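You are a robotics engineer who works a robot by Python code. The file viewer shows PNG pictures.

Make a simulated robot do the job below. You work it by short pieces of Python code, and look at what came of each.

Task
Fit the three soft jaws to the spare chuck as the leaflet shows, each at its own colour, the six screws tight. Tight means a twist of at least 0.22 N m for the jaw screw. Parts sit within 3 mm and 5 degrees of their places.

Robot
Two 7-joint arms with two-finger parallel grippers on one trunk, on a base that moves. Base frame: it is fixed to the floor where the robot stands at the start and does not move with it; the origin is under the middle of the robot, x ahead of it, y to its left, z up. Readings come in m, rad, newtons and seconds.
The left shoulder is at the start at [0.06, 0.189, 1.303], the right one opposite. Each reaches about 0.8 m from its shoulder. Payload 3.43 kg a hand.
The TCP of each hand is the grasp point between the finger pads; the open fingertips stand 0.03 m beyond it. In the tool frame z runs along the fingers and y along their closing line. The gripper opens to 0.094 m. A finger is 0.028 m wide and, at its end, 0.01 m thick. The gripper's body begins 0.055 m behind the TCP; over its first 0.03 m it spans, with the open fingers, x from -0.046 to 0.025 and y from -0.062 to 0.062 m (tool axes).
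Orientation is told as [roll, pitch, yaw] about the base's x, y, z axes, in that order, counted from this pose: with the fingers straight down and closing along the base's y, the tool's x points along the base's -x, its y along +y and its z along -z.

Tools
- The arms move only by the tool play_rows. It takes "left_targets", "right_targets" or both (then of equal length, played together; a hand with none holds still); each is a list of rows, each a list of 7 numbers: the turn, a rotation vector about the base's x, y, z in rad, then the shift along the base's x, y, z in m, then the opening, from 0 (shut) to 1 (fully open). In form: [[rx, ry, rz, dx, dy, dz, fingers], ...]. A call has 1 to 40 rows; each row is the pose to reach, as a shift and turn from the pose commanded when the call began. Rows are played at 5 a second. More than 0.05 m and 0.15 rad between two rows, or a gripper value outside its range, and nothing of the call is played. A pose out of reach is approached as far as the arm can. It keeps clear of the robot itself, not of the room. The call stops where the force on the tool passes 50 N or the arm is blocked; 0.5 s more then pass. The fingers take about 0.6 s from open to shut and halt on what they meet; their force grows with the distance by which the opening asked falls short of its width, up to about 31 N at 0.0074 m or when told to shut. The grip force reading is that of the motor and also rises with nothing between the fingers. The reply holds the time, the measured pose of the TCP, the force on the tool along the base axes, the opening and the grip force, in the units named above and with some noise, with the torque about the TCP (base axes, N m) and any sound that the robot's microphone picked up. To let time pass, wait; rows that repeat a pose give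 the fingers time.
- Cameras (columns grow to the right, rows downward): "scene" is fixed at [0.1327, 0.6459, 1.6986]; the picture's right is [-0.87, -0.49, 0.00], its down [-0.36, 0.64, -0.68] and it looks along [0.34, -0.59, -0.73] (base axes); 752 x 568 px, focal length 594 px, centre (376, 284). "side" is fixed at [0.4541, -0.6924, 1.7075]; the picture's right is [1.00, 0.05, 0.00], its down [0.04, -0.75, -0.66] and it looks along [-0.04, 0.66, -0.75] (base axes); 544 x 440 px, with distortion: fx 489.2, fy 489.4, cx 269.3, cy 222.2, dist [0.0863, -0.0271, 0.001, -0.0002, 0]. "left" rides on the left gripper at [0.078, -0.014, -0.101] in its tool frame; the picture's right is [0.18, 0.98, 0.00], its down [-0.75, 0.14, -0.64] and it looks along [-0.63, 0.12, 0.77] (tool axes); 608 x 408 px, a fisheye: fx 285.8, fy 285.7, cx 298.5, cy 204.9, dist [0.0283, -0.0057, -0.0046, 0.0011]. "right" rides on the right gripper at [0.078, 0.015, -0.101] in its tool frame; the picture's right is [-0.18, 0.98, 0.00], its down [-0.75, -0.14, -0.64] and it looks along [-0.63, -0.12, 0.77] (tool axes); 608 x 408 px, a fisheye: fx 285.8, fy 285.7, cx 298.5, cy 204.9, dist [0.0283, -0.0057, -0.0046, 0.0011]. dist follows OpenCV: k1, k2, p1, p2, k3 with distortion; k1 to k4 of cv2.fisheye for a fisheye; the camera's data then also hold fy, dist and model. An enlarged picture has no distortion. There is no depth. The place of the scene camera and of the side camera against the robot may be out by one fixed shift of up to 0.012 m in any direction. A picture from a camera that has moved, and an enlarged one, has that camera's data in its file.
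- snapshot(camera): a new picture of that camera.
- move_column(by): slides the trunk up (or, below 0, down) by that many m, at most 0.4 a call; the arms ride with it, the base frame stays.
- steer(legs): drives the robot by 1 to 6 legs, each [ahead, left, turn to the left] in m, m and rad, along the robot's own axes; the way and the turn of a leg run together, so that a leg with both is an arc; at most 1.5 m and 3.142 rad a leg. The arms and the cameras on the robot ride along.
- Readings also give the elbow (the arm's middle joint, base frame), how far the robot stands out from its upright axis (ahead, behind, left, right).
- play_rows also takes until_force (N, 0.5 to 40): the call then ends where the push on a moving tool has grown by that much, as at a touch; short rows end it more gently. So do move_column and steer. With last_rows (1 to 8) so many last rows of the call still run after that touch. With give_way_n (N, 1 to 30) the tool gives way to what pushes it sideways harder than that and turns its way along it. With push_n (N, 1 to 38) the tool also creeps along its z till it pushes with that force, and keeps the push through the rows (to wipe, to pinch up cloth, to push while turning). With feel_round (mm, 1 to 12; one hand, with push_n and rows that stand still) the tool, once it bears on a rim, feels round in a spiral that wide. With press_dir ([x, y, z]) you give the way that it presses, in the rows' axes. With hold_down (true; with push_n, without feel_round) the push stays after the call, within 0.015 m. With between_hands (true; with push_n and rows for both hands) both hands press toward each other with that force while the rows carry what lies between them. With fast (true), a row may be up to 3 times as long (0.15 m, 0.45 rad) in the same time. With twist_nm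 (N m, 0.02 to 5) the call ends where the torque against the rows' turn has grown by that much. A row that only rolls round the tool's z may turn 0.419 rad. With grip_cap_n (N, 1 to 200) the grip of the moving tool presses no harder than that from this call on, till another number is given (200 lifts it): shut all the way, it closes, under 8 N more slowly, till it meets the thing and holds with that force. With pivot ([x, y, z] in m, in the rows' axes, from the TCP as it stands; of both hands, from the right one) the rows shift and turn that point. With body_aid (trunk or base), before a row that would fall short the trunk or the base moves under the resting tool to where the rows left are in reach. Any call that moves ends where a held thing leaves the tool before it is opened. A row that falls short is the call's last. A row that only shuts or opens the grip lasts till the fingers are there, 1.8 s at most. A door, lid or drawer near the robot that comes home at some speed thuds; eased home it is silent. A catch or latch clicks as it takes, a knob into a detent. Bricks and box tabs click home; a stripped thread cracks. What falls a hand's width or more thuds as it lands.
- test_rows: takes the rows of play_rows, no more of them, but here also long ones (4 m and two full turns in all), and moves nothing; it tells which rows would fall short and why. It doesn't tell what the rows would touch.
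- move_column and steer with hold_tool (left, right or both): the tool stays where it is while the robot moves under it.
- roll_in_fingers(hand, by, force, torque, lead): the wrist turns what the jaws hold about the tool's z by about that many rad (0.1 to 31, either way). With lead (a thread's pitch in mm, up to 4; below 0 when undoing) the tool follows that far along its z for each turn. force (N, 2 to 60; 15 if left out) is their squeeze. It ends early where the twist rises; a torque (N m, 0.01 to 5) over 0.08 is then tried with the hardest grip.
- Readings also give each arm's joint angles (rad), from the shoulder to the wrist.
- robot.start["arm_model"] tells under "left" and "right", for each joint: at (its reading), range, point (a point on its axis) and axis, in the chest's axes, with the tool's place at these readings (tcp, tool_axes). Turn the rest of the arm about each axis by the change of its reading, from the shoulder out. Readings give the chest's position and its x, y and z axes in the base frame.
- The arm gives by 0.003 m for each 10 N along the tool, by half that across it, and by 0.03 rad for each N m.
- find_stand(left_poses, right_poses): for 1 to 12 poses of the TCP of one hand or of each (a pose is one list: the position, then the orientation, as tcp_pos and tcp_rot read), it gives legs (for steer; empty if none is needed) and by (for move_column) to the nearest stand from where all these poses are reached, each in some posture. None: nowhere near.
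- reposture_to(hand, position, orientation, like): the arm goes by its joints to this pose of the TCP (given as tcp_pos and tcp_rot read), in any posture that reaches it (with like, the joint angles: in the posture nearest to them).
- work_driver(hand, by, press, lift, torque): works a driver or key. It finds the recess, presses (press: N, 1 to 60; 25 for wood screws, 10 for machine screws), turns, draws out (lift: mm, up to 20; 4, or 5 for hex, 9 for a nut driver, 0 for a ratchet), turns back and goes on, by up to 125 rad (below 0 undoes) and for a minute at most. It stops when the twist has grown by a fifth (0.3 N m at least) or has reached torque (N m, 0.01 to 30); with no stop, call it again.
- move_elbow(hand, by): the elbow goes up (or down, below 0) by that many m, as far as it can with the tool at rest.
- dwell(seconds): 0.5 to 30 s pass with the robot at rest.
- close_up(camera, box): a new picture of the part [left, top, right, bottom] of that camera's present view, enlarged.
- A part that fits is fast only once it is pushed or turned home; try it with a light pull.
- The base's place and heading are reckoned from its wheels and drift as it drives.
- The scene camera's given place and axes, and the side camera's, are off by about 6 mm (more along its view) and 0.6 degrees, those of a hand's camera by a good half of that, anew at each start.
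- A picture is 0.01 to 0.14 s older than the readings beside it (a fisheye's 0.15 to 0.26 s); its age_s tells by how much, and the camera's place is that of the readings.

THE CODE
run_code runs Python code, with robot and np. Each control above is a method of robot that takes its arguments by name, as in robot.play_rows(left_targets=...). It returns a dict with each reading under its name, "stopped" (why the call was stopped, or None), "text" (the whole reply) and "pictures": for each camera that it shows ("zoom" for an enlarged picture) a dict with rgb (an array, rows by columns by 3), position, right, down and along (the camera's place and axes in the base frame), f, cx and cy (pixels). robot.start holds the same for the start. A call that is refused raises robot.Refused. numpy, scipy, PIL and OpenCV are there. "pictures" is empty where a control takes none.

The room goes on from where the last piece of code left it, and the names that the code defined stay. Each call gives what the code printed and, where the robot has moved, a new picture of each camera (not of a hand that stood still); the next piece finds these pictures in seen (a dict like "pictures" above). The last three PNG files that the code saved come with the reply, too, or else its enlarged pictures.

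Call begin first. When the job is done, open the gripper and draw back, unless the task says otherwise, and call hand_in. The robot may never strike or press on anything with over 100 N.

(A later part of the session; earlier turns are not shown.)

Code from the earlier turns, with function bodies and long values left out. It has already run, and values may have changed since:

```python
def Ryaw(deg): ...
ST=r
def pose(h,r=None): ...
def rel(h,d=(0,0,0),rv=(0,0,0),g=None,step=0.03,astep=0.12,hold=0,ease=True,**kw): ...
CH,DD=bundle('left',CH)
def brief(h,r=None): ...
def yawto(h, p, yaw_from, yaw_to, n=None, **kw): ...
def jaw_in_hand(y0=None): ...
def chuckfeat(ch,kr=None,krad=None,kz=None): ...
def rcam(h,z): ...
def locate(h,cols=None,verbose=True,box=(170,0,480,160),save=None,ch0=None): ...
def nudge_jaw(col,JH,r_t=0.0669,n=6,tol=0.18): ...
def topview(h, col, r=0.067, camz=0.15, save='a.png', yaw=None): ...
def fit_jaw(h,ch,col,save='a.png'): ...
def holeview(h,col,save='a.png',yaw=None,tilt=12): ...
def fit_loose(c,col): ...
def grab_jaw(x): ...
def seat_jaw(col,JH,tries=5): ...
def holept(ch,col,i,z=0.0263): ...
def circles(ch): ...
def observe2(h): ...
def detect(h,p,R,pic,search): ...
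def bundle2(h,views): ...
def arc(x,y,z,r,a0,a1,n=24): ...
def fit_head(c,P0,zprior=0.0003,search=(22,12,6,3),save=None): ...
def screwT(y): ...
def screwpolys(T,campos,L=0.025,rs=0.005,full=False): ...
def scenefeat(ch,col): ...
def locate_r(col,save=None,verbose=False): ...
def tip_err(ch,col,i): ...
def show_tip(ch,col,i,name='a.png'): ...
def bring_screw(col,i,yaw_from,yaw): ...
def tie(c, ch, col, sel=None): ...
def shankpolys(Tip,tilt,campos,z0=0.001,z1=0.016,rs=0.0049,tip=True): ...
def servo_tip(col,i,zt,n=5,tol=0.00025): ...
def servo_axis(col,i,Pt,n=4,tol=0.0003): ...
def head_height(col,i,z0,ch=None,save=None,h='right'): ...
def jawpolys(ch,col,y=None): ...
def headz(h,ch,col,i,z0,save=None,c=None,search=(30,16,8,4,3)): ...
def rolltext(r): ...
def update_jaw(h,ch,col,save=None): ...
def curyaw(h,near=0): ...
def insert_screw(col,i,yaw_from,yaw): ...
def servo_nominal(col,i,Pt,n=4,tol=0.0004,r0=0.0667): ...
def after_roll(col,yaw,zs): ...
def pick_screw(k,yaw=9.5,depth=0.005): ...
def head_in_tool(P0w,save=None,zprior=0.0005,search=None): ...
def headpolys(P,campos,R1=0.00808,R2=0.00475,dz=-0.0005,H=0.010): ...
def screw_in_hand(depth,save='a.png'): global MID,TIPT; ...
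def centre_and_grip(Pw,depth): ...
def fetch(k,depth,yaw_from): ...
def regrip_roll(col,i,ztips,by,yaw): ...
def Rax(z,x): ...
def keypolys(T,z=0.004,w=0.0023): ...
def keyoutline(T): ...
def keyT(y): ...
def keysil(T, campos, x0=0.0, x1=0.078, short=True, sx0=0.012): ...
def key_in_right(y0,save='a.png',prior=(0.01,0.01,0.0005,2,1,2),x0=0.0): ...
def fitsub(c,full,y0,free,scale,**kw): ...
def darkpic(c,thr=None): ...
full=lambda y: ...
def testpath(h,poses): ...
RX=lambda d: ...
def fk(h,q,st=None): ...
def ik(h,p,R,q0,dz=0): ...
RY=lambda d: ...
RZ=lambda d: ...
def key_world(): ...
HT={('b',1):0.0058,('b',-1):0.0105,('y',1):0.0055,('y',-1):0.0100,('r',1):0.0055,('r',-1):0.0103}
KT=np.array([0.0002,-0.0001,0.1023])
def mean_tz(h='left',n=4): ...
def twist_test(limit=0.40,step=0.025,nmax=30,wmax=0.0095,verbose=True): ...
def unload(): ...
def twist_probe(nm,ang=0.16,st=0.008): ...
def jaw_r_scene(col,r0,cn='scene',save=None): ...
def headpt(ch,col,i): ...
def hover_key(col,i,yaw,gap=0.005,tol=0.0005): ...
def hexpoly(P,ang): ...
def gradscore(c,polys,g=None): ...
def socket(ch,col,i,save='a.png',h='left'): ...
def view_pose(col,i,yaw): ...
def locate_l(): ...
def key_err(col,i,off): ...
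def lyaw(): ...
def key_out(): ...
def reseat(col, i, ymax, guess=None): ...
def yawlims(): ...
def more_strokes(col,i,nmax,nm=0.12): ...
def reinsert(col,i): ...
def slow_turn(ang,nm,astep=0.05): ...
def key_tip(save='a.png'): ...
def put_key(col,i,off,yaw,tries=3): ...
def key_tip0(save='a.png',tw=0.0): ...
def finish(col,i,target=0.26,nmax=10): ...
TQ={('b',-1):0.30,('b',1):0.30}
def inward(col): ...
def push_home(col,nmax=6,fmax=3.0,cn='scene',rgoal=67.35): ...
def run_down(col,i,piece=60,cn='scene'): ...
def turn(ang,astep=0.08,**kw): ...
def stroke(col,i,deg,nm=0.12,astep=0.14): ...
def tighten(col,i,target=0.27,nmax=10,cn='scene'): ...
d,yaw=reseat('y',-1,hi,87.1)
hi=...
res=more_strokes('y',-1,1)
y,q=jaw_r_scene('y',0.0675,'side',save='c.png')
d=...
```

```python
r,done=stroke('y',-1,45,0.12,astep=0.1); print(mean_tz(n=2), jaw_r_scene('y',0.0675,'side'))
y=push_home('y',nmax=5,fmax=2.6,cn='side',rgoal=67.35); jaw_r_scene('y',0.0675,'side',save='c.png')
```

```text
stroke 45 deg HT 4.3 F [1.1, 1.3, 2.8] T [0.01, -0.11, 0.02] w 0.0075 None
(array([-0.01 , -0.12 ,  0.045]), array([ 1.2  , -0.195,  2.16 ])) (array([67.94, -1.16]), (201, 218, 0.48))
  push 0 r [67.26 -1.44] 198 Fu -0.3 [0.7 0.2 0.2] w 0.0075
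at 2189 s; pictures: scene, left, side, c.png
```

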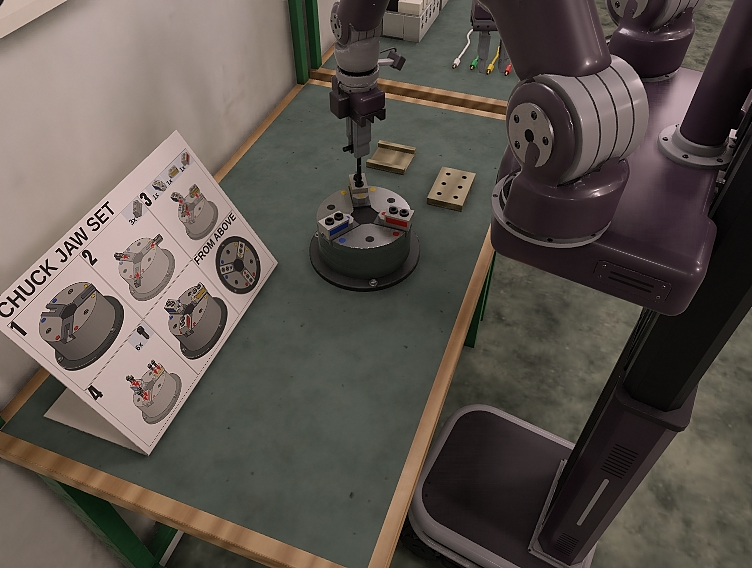

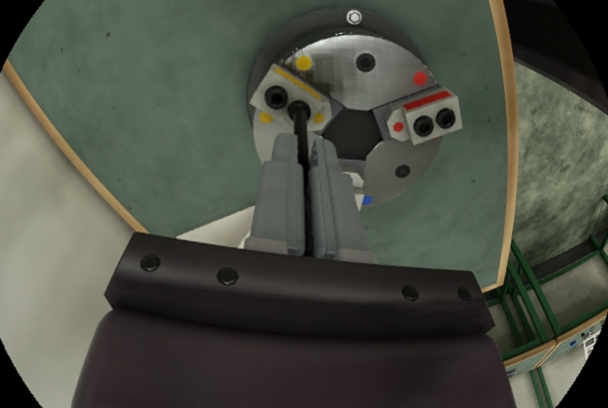

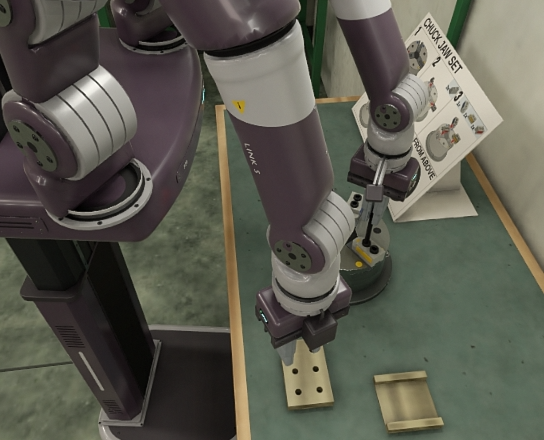

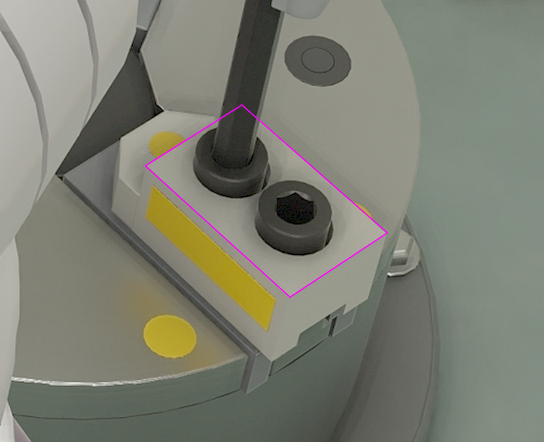

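```python
rel('left',inward('y')*0.0007+[0.0004,0.0004,0],step=0.001,hold=1)
res=run_down('y',-1,piece=35,cn='side'); print(res)
if res: print(tighten('y',-1,cn='side'))
```

```text
stroke 35 deg HT 4.2 F [-0.2, -2.2, -1.1] T [-0.21, -0.04, -0.02] w 0.0075 None
   T [-0.12  0.01  0.02] F [-0.2 -1.1 -0.2] [67.22 -0.91] 196 28
 stroke 35 deg HT 4.1 F [0.8, 0.0, 0.2] T [-0.04, -0.1, -0.01] w 0.0075 None
   T [-0.04 -0.12  0.03] F [ 0.6 -0.4 -0.5] [67.2  -0.89] 194 -7
 stroke 35 deg HT 4.1 F [-0.3, -0.7, 1.1] T [-0.1, 0.01, 0.02] w 0.0075 None
   T [-0.14  0.02  0.01] F [ 0.  -1.4  0.1] [67.2  -0.91] 191 -42
 stroke 35 deg HT 4.1 F [0.4, -1.2, -0.5] T [-0.15, 0.03, 0.04] w 0.0075 None
   T [-0.12  0.02  0.02] F [-0.2 -1.4 -0.4] [67.21 -0.92] 197 -77
 stroke 35 deg HT 4.1 F [-0.8, 0.7, 0.0] T [0.05, 0.03, 0.05] w 0.0075 None
   T [0.04 0.03 0.09] F [-0.4  0.  -0.2] [67.24 -0.92] 190 -112
True
  turn 17 deg (limit 0.30) Tend 0.16 Trest [0.   0.06 0.14] F [-1.  -0.2  2.4] w 0.0075 stop=False []
    yaw -129 [67.25 -1.  ]
  turn 17 deg (limit 0.30) Tend 0.19 Trest [0.04 0.04 0.18] F [-1.3 -1.4  2.7] w 0.0075 stop=False []
    yaw -147 [67.25 -1.08]
  turn 17 deg (limit 0.30) Tend 0.25 Trest [0.06 0.06 0.15] F [-2.3  0.5 -0.3] w 0.0075 stop=False []
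    yaw -164 [67.27 -1.18]
  turn 17 deg (limit 0.30) Tend 0.27 Trest [0.12 0.05 0.25] F [-2.5  0.4 -0.8] w 0.0075 stop=False []
    yaw -181 [67.31 -1.25]
  out of wrist travel
False
at 2226 s; pictures: scene, left, side, a.png
```

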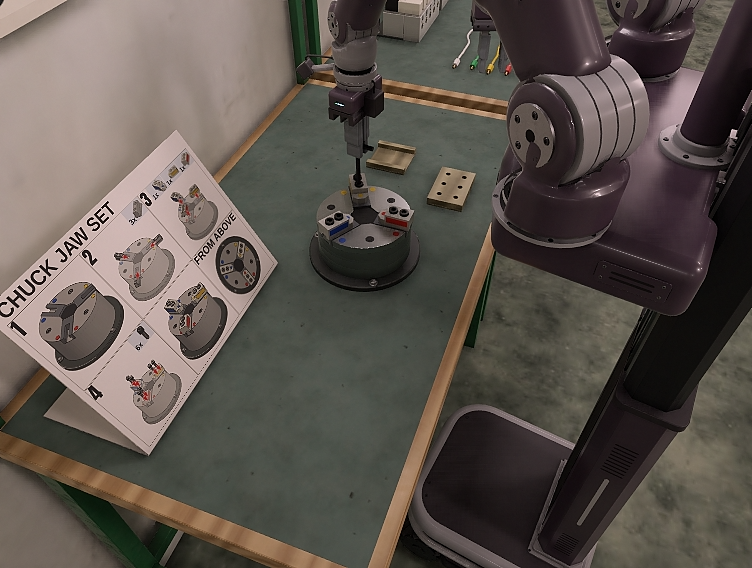

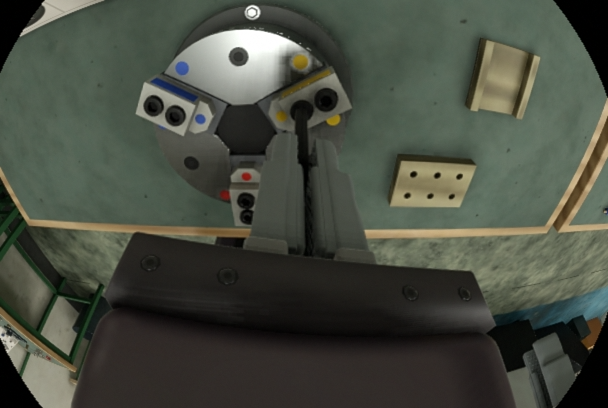

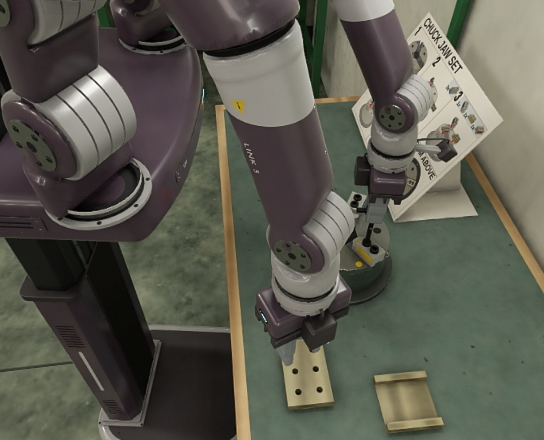

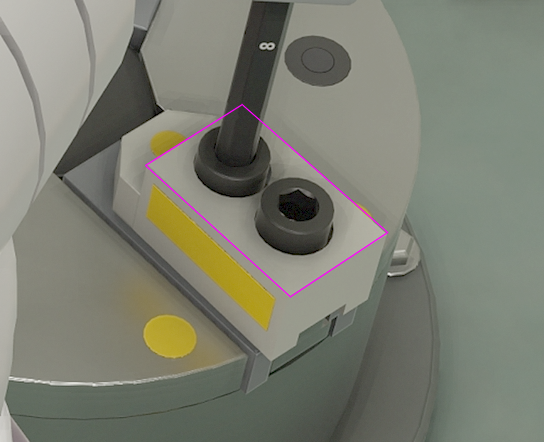

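```python
r,tz,deg=slow_turn(0.25,0.3); print(mean_tz(n=3)); TQ[('y',-1)]=tz
print(key_out()); rel('left',[0,0,0.004],step=0.004)
print(jaw_r_scene('y',0.0675,'side',save='a.png'))
HT[('y',1)]=0.0055
lo,hi=yawlims(); print(lo,hi)
d,yaw=reseat('y',1,hi-3); print(d,yaw); brief('left')
if d is not None: print(run_down('y',1,piece=95,cn='side'))
```

```text
turn 14 deg (limit 0.30) Tend 0.31 Trest [ 0.15 -0.    0.27] F [-1.   1.7 -0.5] w 0.0076 stop=False []
(array([0.1667, 0.0133, 0.2733]), array([-1.2033,  1.36  , -0.1567]))
True
(array([67.35, -1.27]), (198, 218, 0.5))
-197.4813547009598 135.5186452990402
  socket y 1 off [ 0.22 -0.12] hex 22.9 score 37.3
  down [ 0.72 -0.13  0.42] [-0.47, 0.52, 0.55] True
  down [-0.42 -0.36  0.42] [-0.56, 0.19, -0.02] True
["left joints allow a turn about the tool's z of: [4.887, -1.047]", 'the left tool went since the first touch: [0.0019, 0.001, -0.006]', 'stopped in row 3 (left hand): it sank and bears again, or is held from two sides; the commanded pose is now the measured one']
  felt [ 0.7   0.78 -5.62] [-0.66, 0.46, -0.05]
[ 0.0007  0.0008 -0.0056] 82.86122244329968
left t=2267.9 p=[ 0.6124 -0.1322  1.1016] rpy=[ 0.3  0.3 82.2] F=[-0.66, 0.46, -0.05] T=[-0.01, 0.07, -0.04] w=0.0075 g=31.3
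 stroke 95 deg HT 5.1 F [-0.2, -1.6, -0.7] T [-0.1, 0.02, 0.02] w 0.0075 None
   T [-0.15  0.05  0.02] F [-0.  -1.4 -0.4] [67.49 -1.04] 198 -13
 stroke 95 deg HT 4.7 F [0.5, 2.6, 2.5] T [0.18, -0.05, 0.05] w 0.0075 None
   T [ 0.2  -0.02  0.02] F [0.5 1.8 2.6] [67.48 -1.06] 199 -108
 stroke 90 deg HT 4.3 F [-0.1, -0.5, -0.5] T [-0.04, 0.08, 0.01] w 0.0075 None
   T [0.06 0.06 0.  ] F [-1.   0.3 -0.2] [67.49 -1.02] 197 -199
False
at 2285 s; pictures: scene, left, side, b.png, a.png
```

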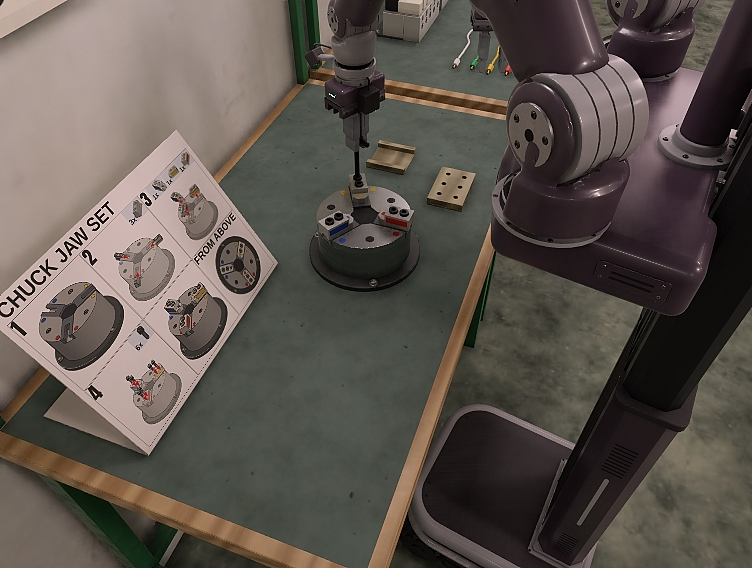

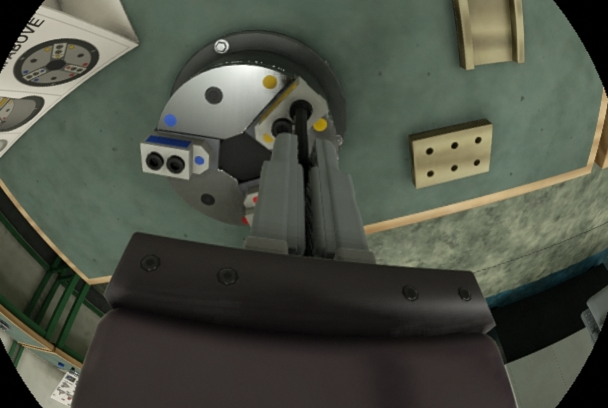

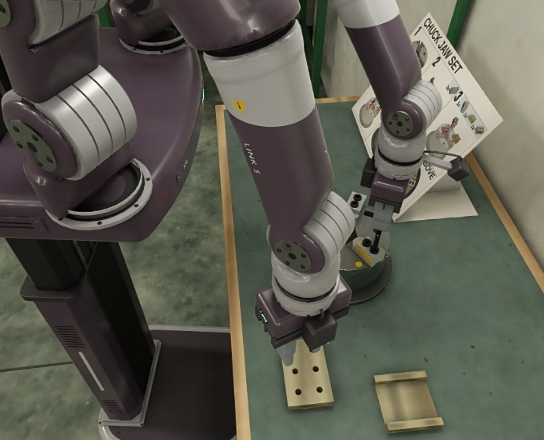

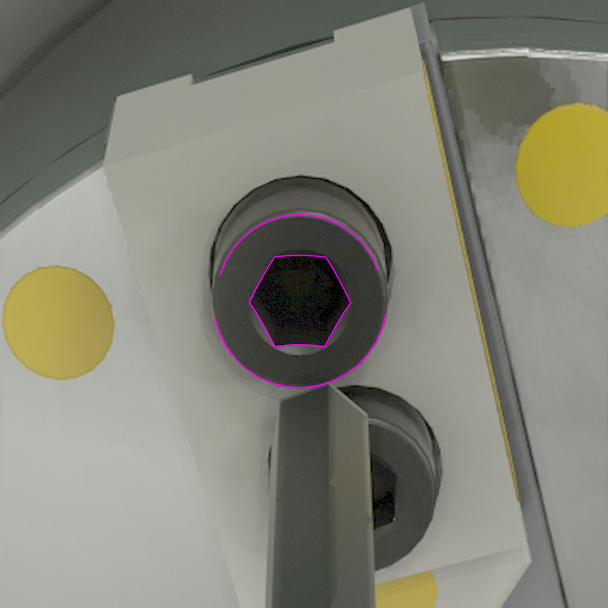

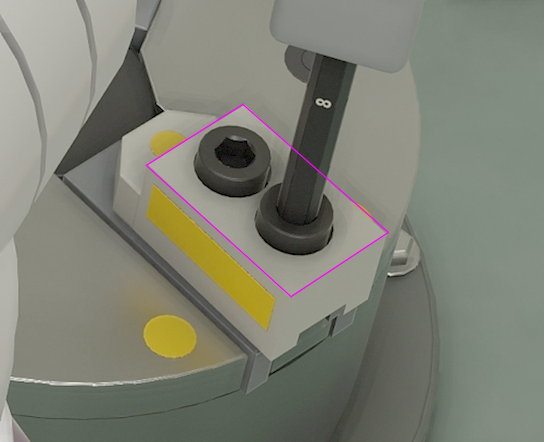

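```python
d=reinsert('y',1); print(d)
if d is not None:
    if run_down('y',1,piece=40,cn='side'): print(tighten('y',1,cn='side'))
```

```text
socket y 1 off [ 0.15 -0.03] hex 45.5 score 38.8
  expected 104.3 found 105.5
  down [-0.21  0.87 -0.44] [0.3, 1.05, 0.09] True
  down [-0.04  0.53 -4.41] [0.1, 2.82, -0.01] False
[-0.      0.0005 -0.0044]
 stroke 40 deg HT 4.2 F [-0.3, 1.8, 0.5] T [0.2, 0.05, 0.01] w 0.0075 None
   T [ 0.16  0.02 -0.  ] F [-0.   1.6 -0.4] [67.51 -1.02] 200 65
 stroke 40 deg HT 4.1 F [0.7, 2.0, -0.2] T [0.1, 0.0, 0.11] w 0.0075 None
   T [ 0.11 -0.04  0.11] F [ 0.5  1.2 -0.2] [67.49 -1.06] 201 25
  turn 17 deg (limit 0.30) Tend 0.16 Trest [0.04 0.11 0.13] F [-1.3  1.4 -0.1] w 0.0075 stop=False []
    yaw 7 [67.51 -1.03]
  turn 17 deg (limit 0.30) Tend 0.20 Trest [0.06 0.17 0.18] F [-1.7  2.3  2.7] w 0.0075 stop=False []
    yaw -10 [67.54 -1.03]
  turn 17 deg (limit 0.30) Tend 0.27 Trest [-0.09  0.07  0.27] F [ 0.1 -0.6  3. ] w 0.0076 stop=False []
    yaw -27 [67.46 -1.07]
  turn 12 deg (limit 0.30) Tend 0.30 Trest [-0.18  0.21  0.38] F [ 0.7 -1.3 -0.6] w 0.0076 stop=False []
    yaw -39 [67.48 -0.98]
    rest [-0.19   0.138  0.367]
True
at 2342 s; pictures: scene, left, side, b.png, a.png
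```

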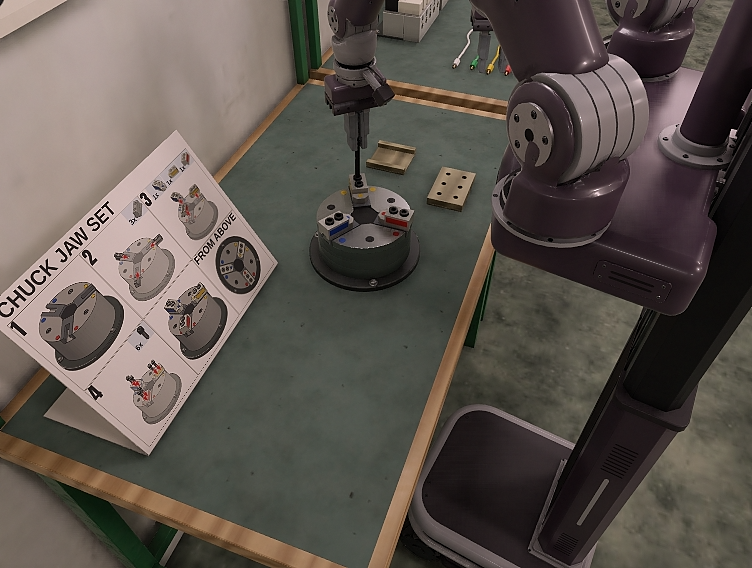

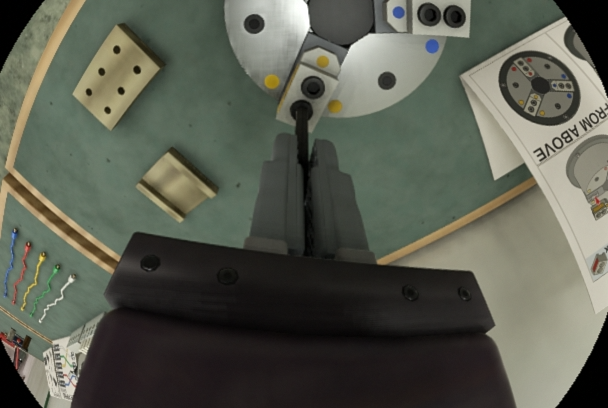

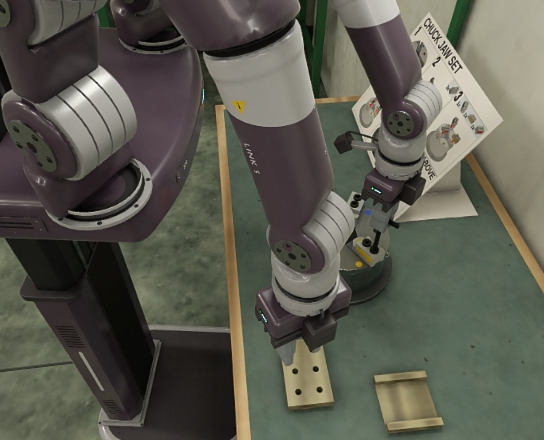

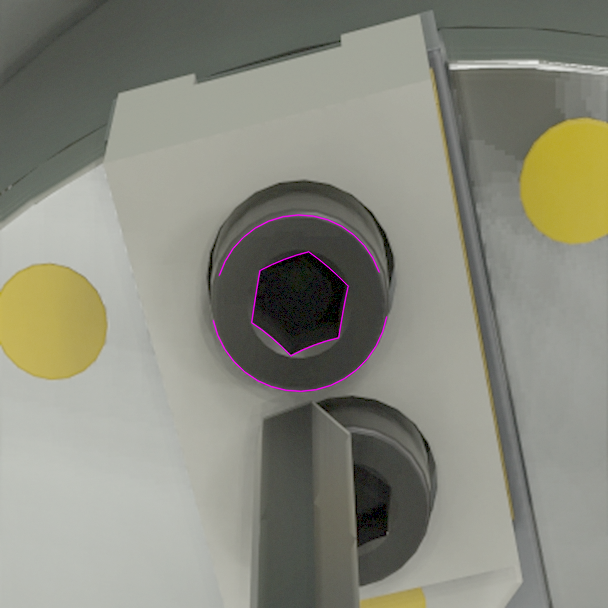

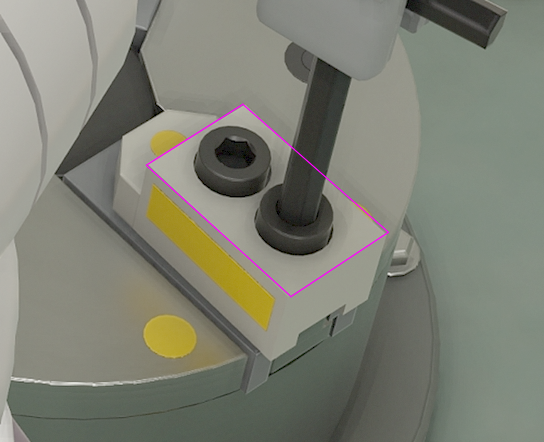

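```python
def probe(col,i,target=0.295,nmax=14):
    out=[]; y0=lyaw(); tz=0
    for k in range(nmax):
        r=turn(-0.07,astep=0.035); T,F=mean_tz(n=3); tz=T[2]; out.append((round(y0-lyaw()),round(tz,2)))
        txt=[l for l in r['text'].split('\n') if 'sound' in l or 'crack' in l or 'heard' in l]
        if txt: print(txt)
        if tz>target:
            T,F=mean_tz(n=4); out.append(('rest',round(T[2],2))); TQ[(col,i)]=(3*tz+4*T[2])/7
            if TQ[(col,i)]>target-0.01: break
    print(col,i,[(a,float(b)) for a,b in out],'F',np.round(F,1),'w',ST['left_gripper_width']); return tz
print(key_out()); rel('left',[0,0,0.004],step=0.004)
d,yaw=reseat('y',-1,-10); print(d,yaw)
if d is not None: probe('y',-1)
print(jaw_r_scene('y',0.0675,'side',save='a.png'))
```

```text
True
  socket y -1 off [ 0.13 -0.32] hex 52.0 score 31.7
  down [-0.    0.27  1.1 ] [-0.05, 0.08, 0.13] True
["left joints allow a turn about the tool's z of: [2.269, -3.665]", 'the left tool went since the first touch: [-0.0008, 0.0004, -0.0058]', 'stopped in row 3 (left hand): it sank and bears again, or is held from two sides; the commanded pose is now the measured one']
  felt [-0.   -1.39 -4.8 ] [-0.16, -0.32, 0.21]
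[-0.     -0.0014 -0.0048] -67.9673380866685
y -1 [(4, 0.11), (8, 0.19), (12, 0.23), (16, 0.24), (20, 0.24), (24, 0.27), (28, 0.24), (32, 0.3), ('rest', 0.28)] F [-0.9  0.3  3.5] w 0.0075
(array([66.98, -0.93]), (200, 218, 0.96))
at 2393 s; pictures: scene, left, side, b.png, a.png
```

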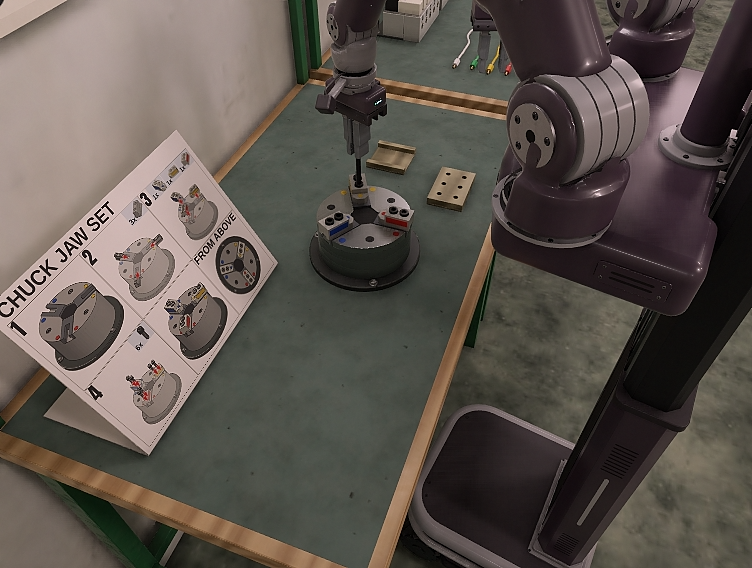

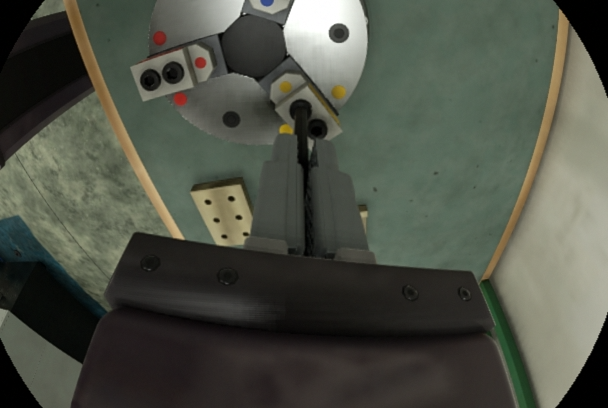

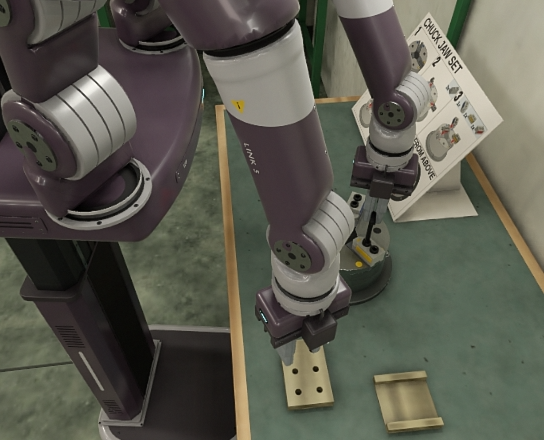

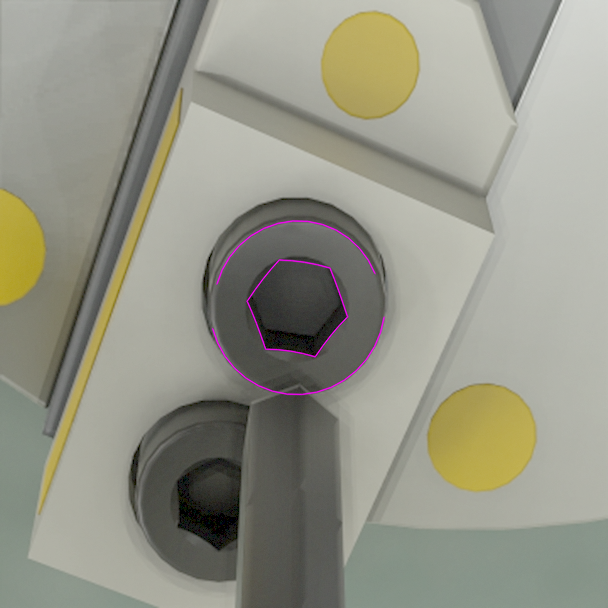

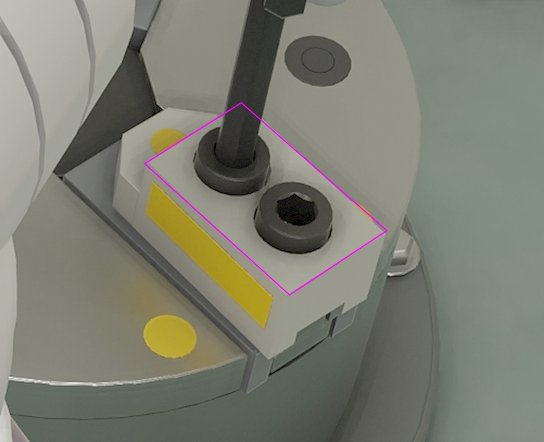

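```python
probe('y',-1,target=0.33,nmax=6)
print(jaw_r_scene('y',0.0675,'side'))
print(key_out()); rel('left',[0,0,0.004],step=0.004)
d,yaw=reseat('y',1,-10); print(d,yaw)
if d is not None: probe('y',1,target=0.30)
print(jaw_r_scene('y',0.0675,'side',save='a.png'))
```

```text
y -1 [(4, 0.29), (8, 0.32), (12, 0.35), ('rest', 0.33)] F [-1.   0.7  3.7] w 0.0079
(array([66.74, -0.86]), (197, 218, 0.91))
left t=2408.4 p=[ 0.5983 -0.1147  1.0993] rpy=[   0.2   -0.7 -109.8] F=[0.9, -1.3, -10.7] T=[0.1, 0.07, 0.09] w=0.0073 g=31.0 | stopped in row 1 (left hand): the force on the tool changed by as much as was asked; the commanded pose now lies on the row's line, as far along as the tool got
False
  socket y 1 off [-0.27 -0.09] hex 30.0 score 30.5
  down [-0.54 -0.16  1.29] [0.4, -0.23, 0.09] True
  down [0.48 0.13 1.3 ] [-0.26, 0.22, -0.07] True
["left joints allow a turn about the tool's z of: [2.967, -2.967]", 'the left tool went since the first touch: [0.0021, 0.0, -0.0059]', 'stopped in row 3 (left hand): it sank and bears again, or is held from two sides; the commanded pose is now the measured one']
  felt [ 2.04 -1.28 -4.89] [-0.54, 0.17, 0.17]
[ 0.002  -0.0013 -0.0049] -30.008392582939322
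y 1 [(4, 0.09), (8, 0.2), (12, 0.22), (16, 0.29), (20, 0.3), (24, 0.37), ('rest', 0.34)] F [-2.6 -1.3  3.5] w 0.0078
(array([66.67, -0.82]), (202, 218, 0.76))
at 2457 s; pictures: scene, left, side, b.png, a.png
```

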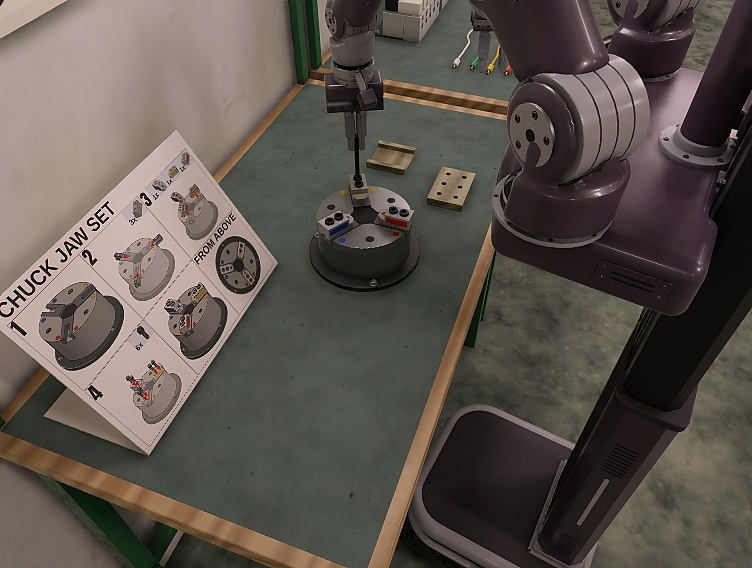

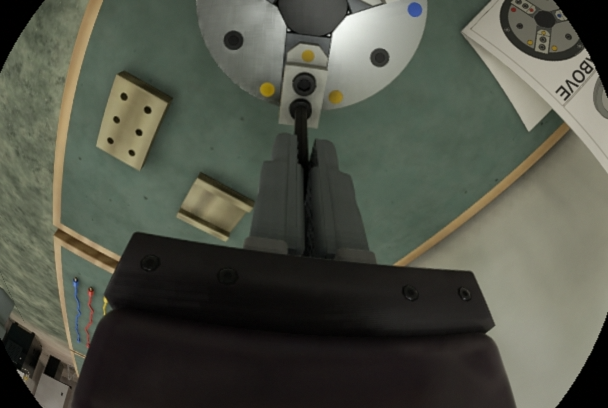

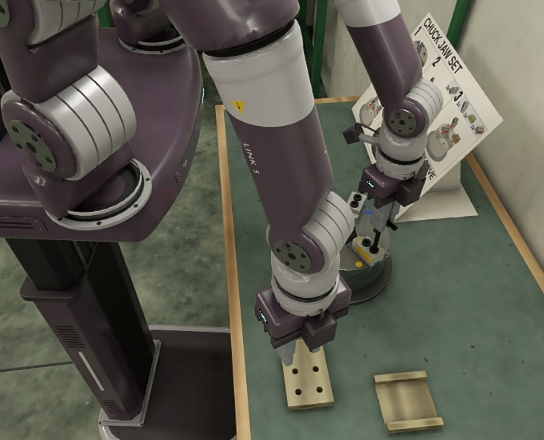

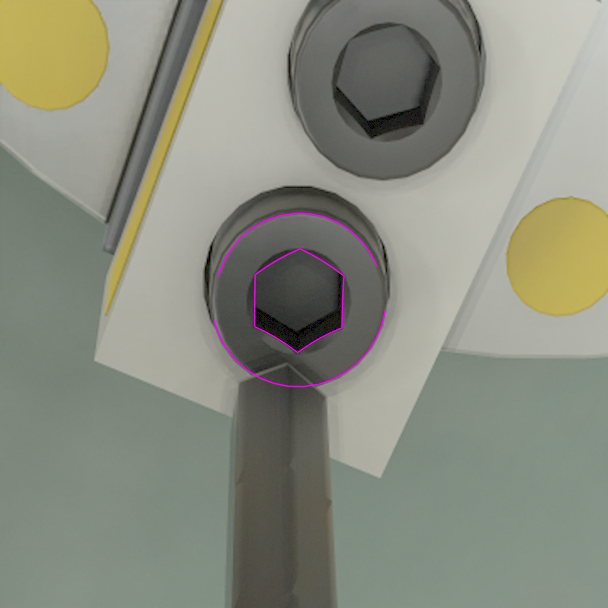

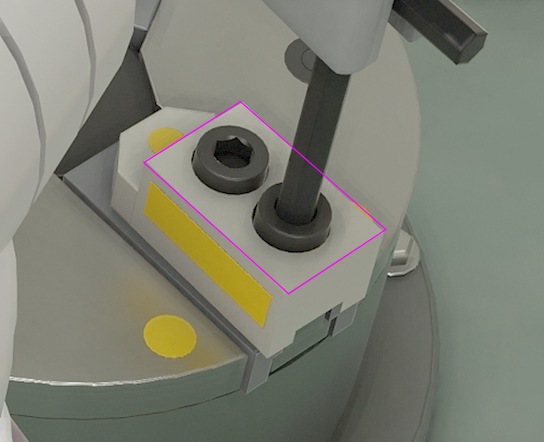

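```python
def key_out():
    for k in range(8):
        T,F=mean_tz(n=2)
        if T[2]<0.045: break
        turn(0.05 if T[2]>0.18 else 0.025,astep=0.03)
    turn(0.012,astep=0.03)
    for t in range(3):
        T,F=mean_tz(n=2)
        if np.linalg.norm(F[:2])>1.2: rel('left',np.r_[F[:2]/np.linalg.norm(F[:2])*0.001,0],step=0.001,hold=1)
        else: break
    z0=pose('left')[0][2]
    for t in range(3):
        r=rel('left',[0,0,z0+0.013-pose('left')[0][2]],step=0.002,until_force=6)
        if not r['stopped']: return True
        brief('left'); T,F=mean_tz(n=2); turn(0.02*np.sign(T[2]),astep=0.03)
    return False
def travel(col,i,yaw):
    p,_=pose('left')
    if p[2]<1.127: rel('left',[0,0,1.130-p[2]],step=0.006)
    P=headpt(CH,col,i); R=Ryaw(yaw)
    yawto('left',np.r_[(P-R@KT-0.008*R[:,0])[:2],1.130],lyaw(),yaw,hold=1)
ok=key_out(); print(ok)
assert ok
HT[('r',-1)]=0.004; HT[('r',1)]=0.004
travel('r',-1,100)
lo,hi=yawlims()
d,yaw=reseat('r',-1,hi-3); print(d,yaw)
if d is not None: probe('r',-1,target=0.31)
print(jaw_r_scene('r',0.0675,save='a.png'))
```

```text
True
  socket r -1 off [0.29 0.87] hex 40.9 score 33.2
  down [ 0.7  -0.44  1.15] [-0.36, 0.02, -0.26] True
  down [-0.19  0.54  1.26] [-0.29, 0.07, -0.3] True
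["left joints allow a turn about the tool's z of: [5.236, -0.698]", 'the left tool went since the first touch: [0.0023, 0.0015, -0.0059]', 'stopped in row 3 (left hand): it sank and bears again, or is held from two sides; the commanded pose is now the measured one']
  felt [-0.09  1.65 -4.7 ] [-0.67, 0.43, -0.47]
[-0.0001  0.0016 -0.0047] 100.93226617052566
r -1 [(4, 0.07), (8, 0.18), (12, 0.23), (16, 0.19), (20, 0.25), (23, 0.26), (28, 0.3), (32, 0.29), (35, 0.3), (39, 0.33), ('rest', 0.34)] F [-1.  -1.9  2. ] w 0.0078
(array([66.83, -0.89]), (202, 218, 0.72))
at 2526 s; pictures: scene, left, side, b.png, a.png
```

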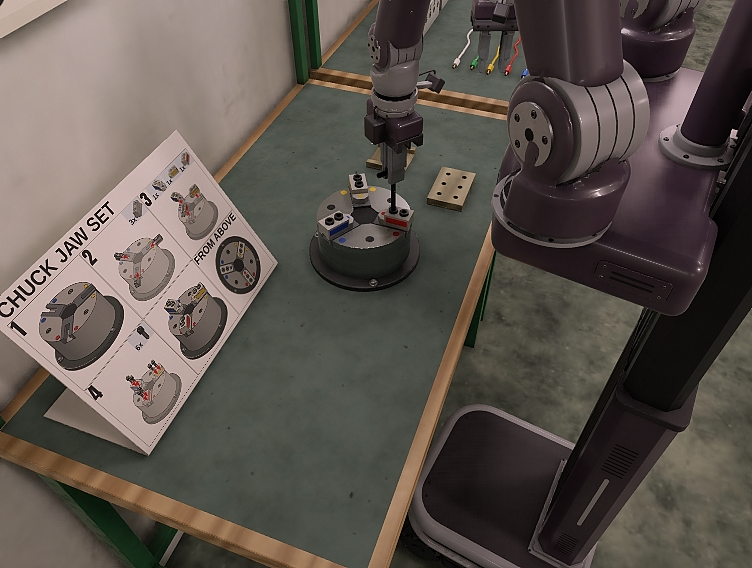

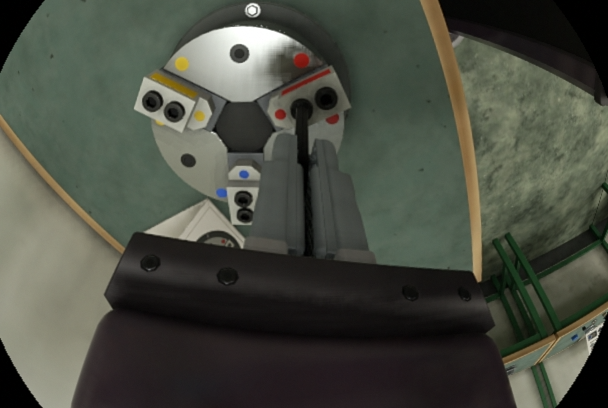

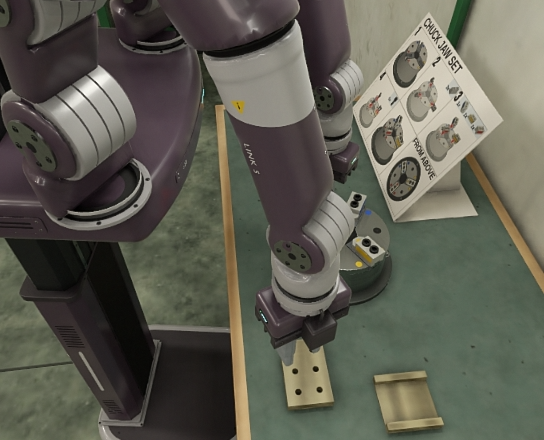

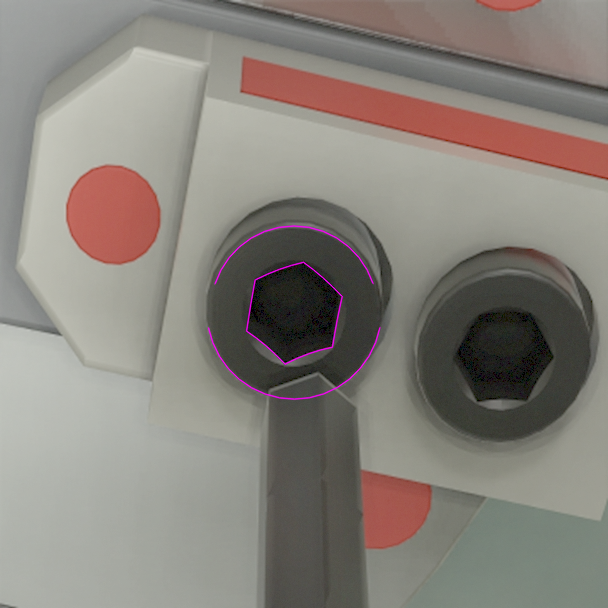

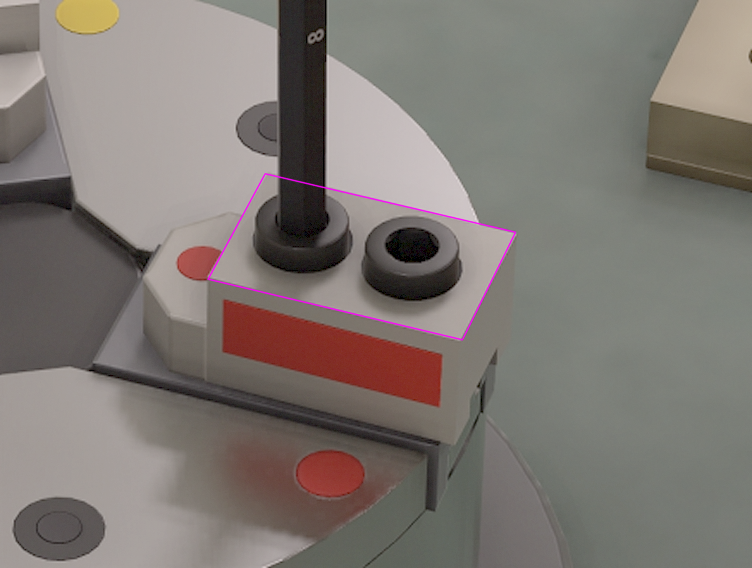

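```python
ok=key_out(); print(ok); assert ok
KT[2]+=0.0005
rel('left',[0,0,0.004],step=0.004)
lo,hi=yawlims()
d,yaw=reseat('r',1,hi-3); print(d,yaw)
if d is not None: probe('r',1,target=0.30)
print(jaw_r_scene('r',0.0675,save='a.png'))
```

```text
True
  socket r 1 off [0.13 0.12] hex 23.4 score 32.5
  down [-0.43 -0.55  0.49] [0.06, -0.04, -0.29] True
  down [-0.23  0.11  0.39] [0.04, 0.14, -0.13] True
["left joints allow a turn about the tool's z of: [5.061, -0.873]", 'the left tool went since the first touch: [0.0017, 0.0011, -0.0059]', 'stopped in row 3 (left hand): it sank and bears again, or is held from two sides; the commanded pose is now the measured one']
  felt [ 1.06  2.04 -5.21] [-0.61, -0.01, -0.34]
[ 0.0011  0.002  -0.0052] 83.43910154278439
r 1 [(4, 0.06), (8, 0.2), (12, 0.26), (16, 0.25), (20, 0.2), (24, 0.27), (28, 0.32), ('rest', 0.3)] F [-0.4 -1.7  0.7] w 0.0078
(array([66.73, -0.7 ]), (189, 218, 0.72))
at 2589 s; pictures: scene, left, side, b.png, a.png
```

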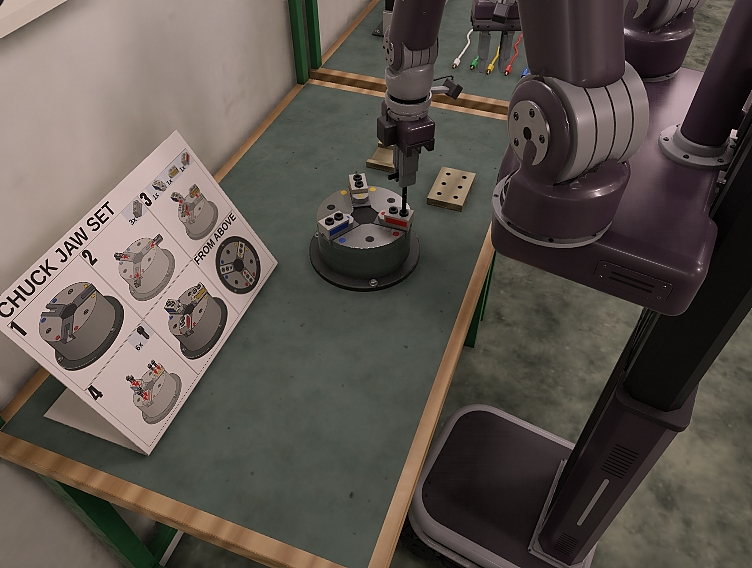

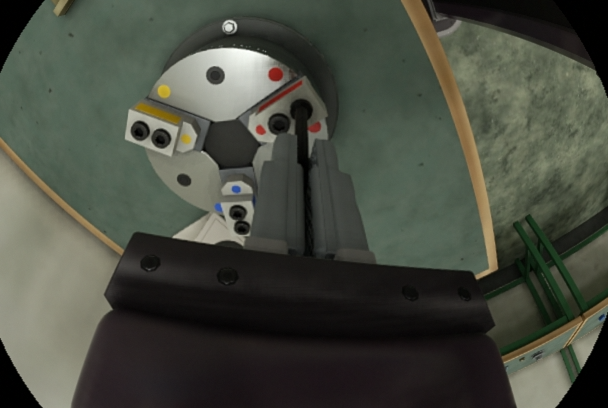

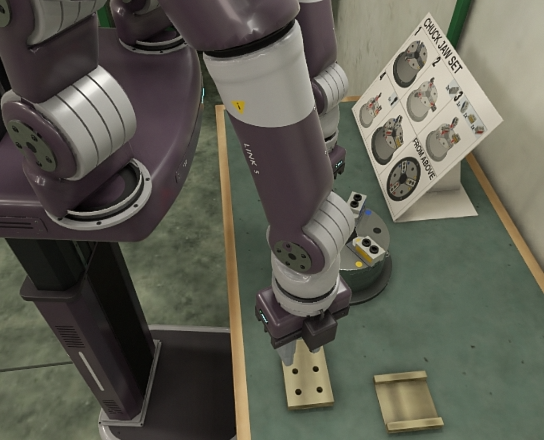

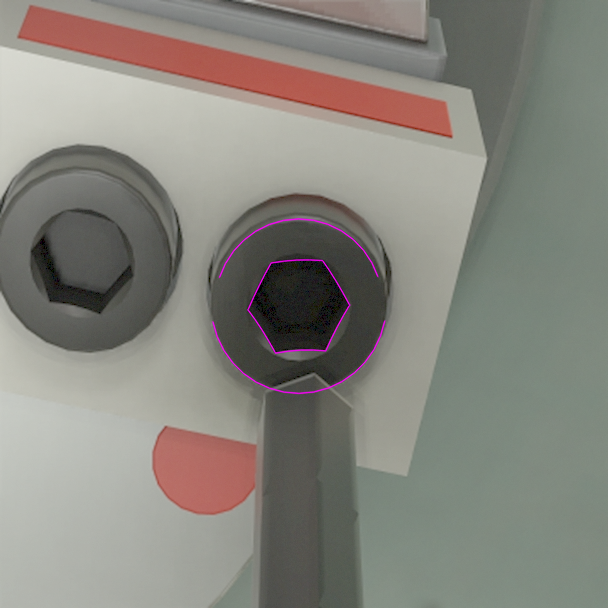

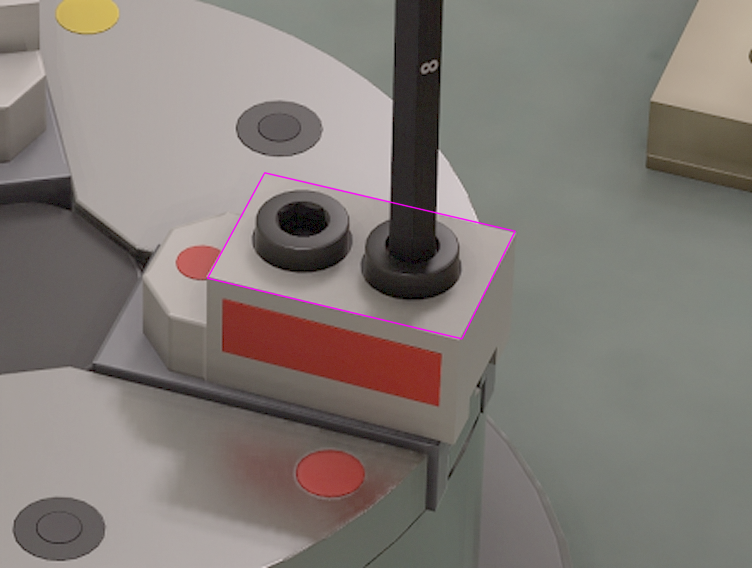

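```python
ok=key_out(); print(ok); assert ok
HT[('b',-1)]=0.0045; HT[('b',1)]=0.0045
travel('b',-1,70)
d,yaw=reseat('b',-1,110); print(d,yaw)
if d is not None: probe('b',-1,target=0.31,nmax=18)
print(jaw_r_scene('b',0.0675,save='a.png'))
```

```text
True
  socket b -1 off [ 0.27 -0.62] hex 49.2 score 26.8
  down [ 0.54  0.45 -0.4 ] [-0.09, -0.13, 0.05] True
  down [-0.42  1.06 -0.57] [0.15, 0.09, -0.33] True
["left joints allow a turn about the tool's z of: [5.236, -0.698]", 'the left tool went since the first touch: [0.001, 0.0019, -0.0059]', 'stopped in row 3 (left hand): it sank and bears again, or is held from two sides; the commanded pose is now the measured one']
  felt [-0.06  3.04 -6.25] [0.1, -1.21, -0.5]
[-0.0001  0.003  -0.0063] 109.1787848276985
b -1 [(4, 0.15), (8, 0.21), (11, 0.21), (16, 0.24), (19, 0.29), (24, 0.28), (27, 0.29), (31, 0.34), ('rest', 0.32)] F [-0.  -2.4  2.3] w 0.0078
(array([67.17, -0.37]), (198, 218, 0.5))
at 2649 s; pictures: scene, left, side, b.png, a.png
```

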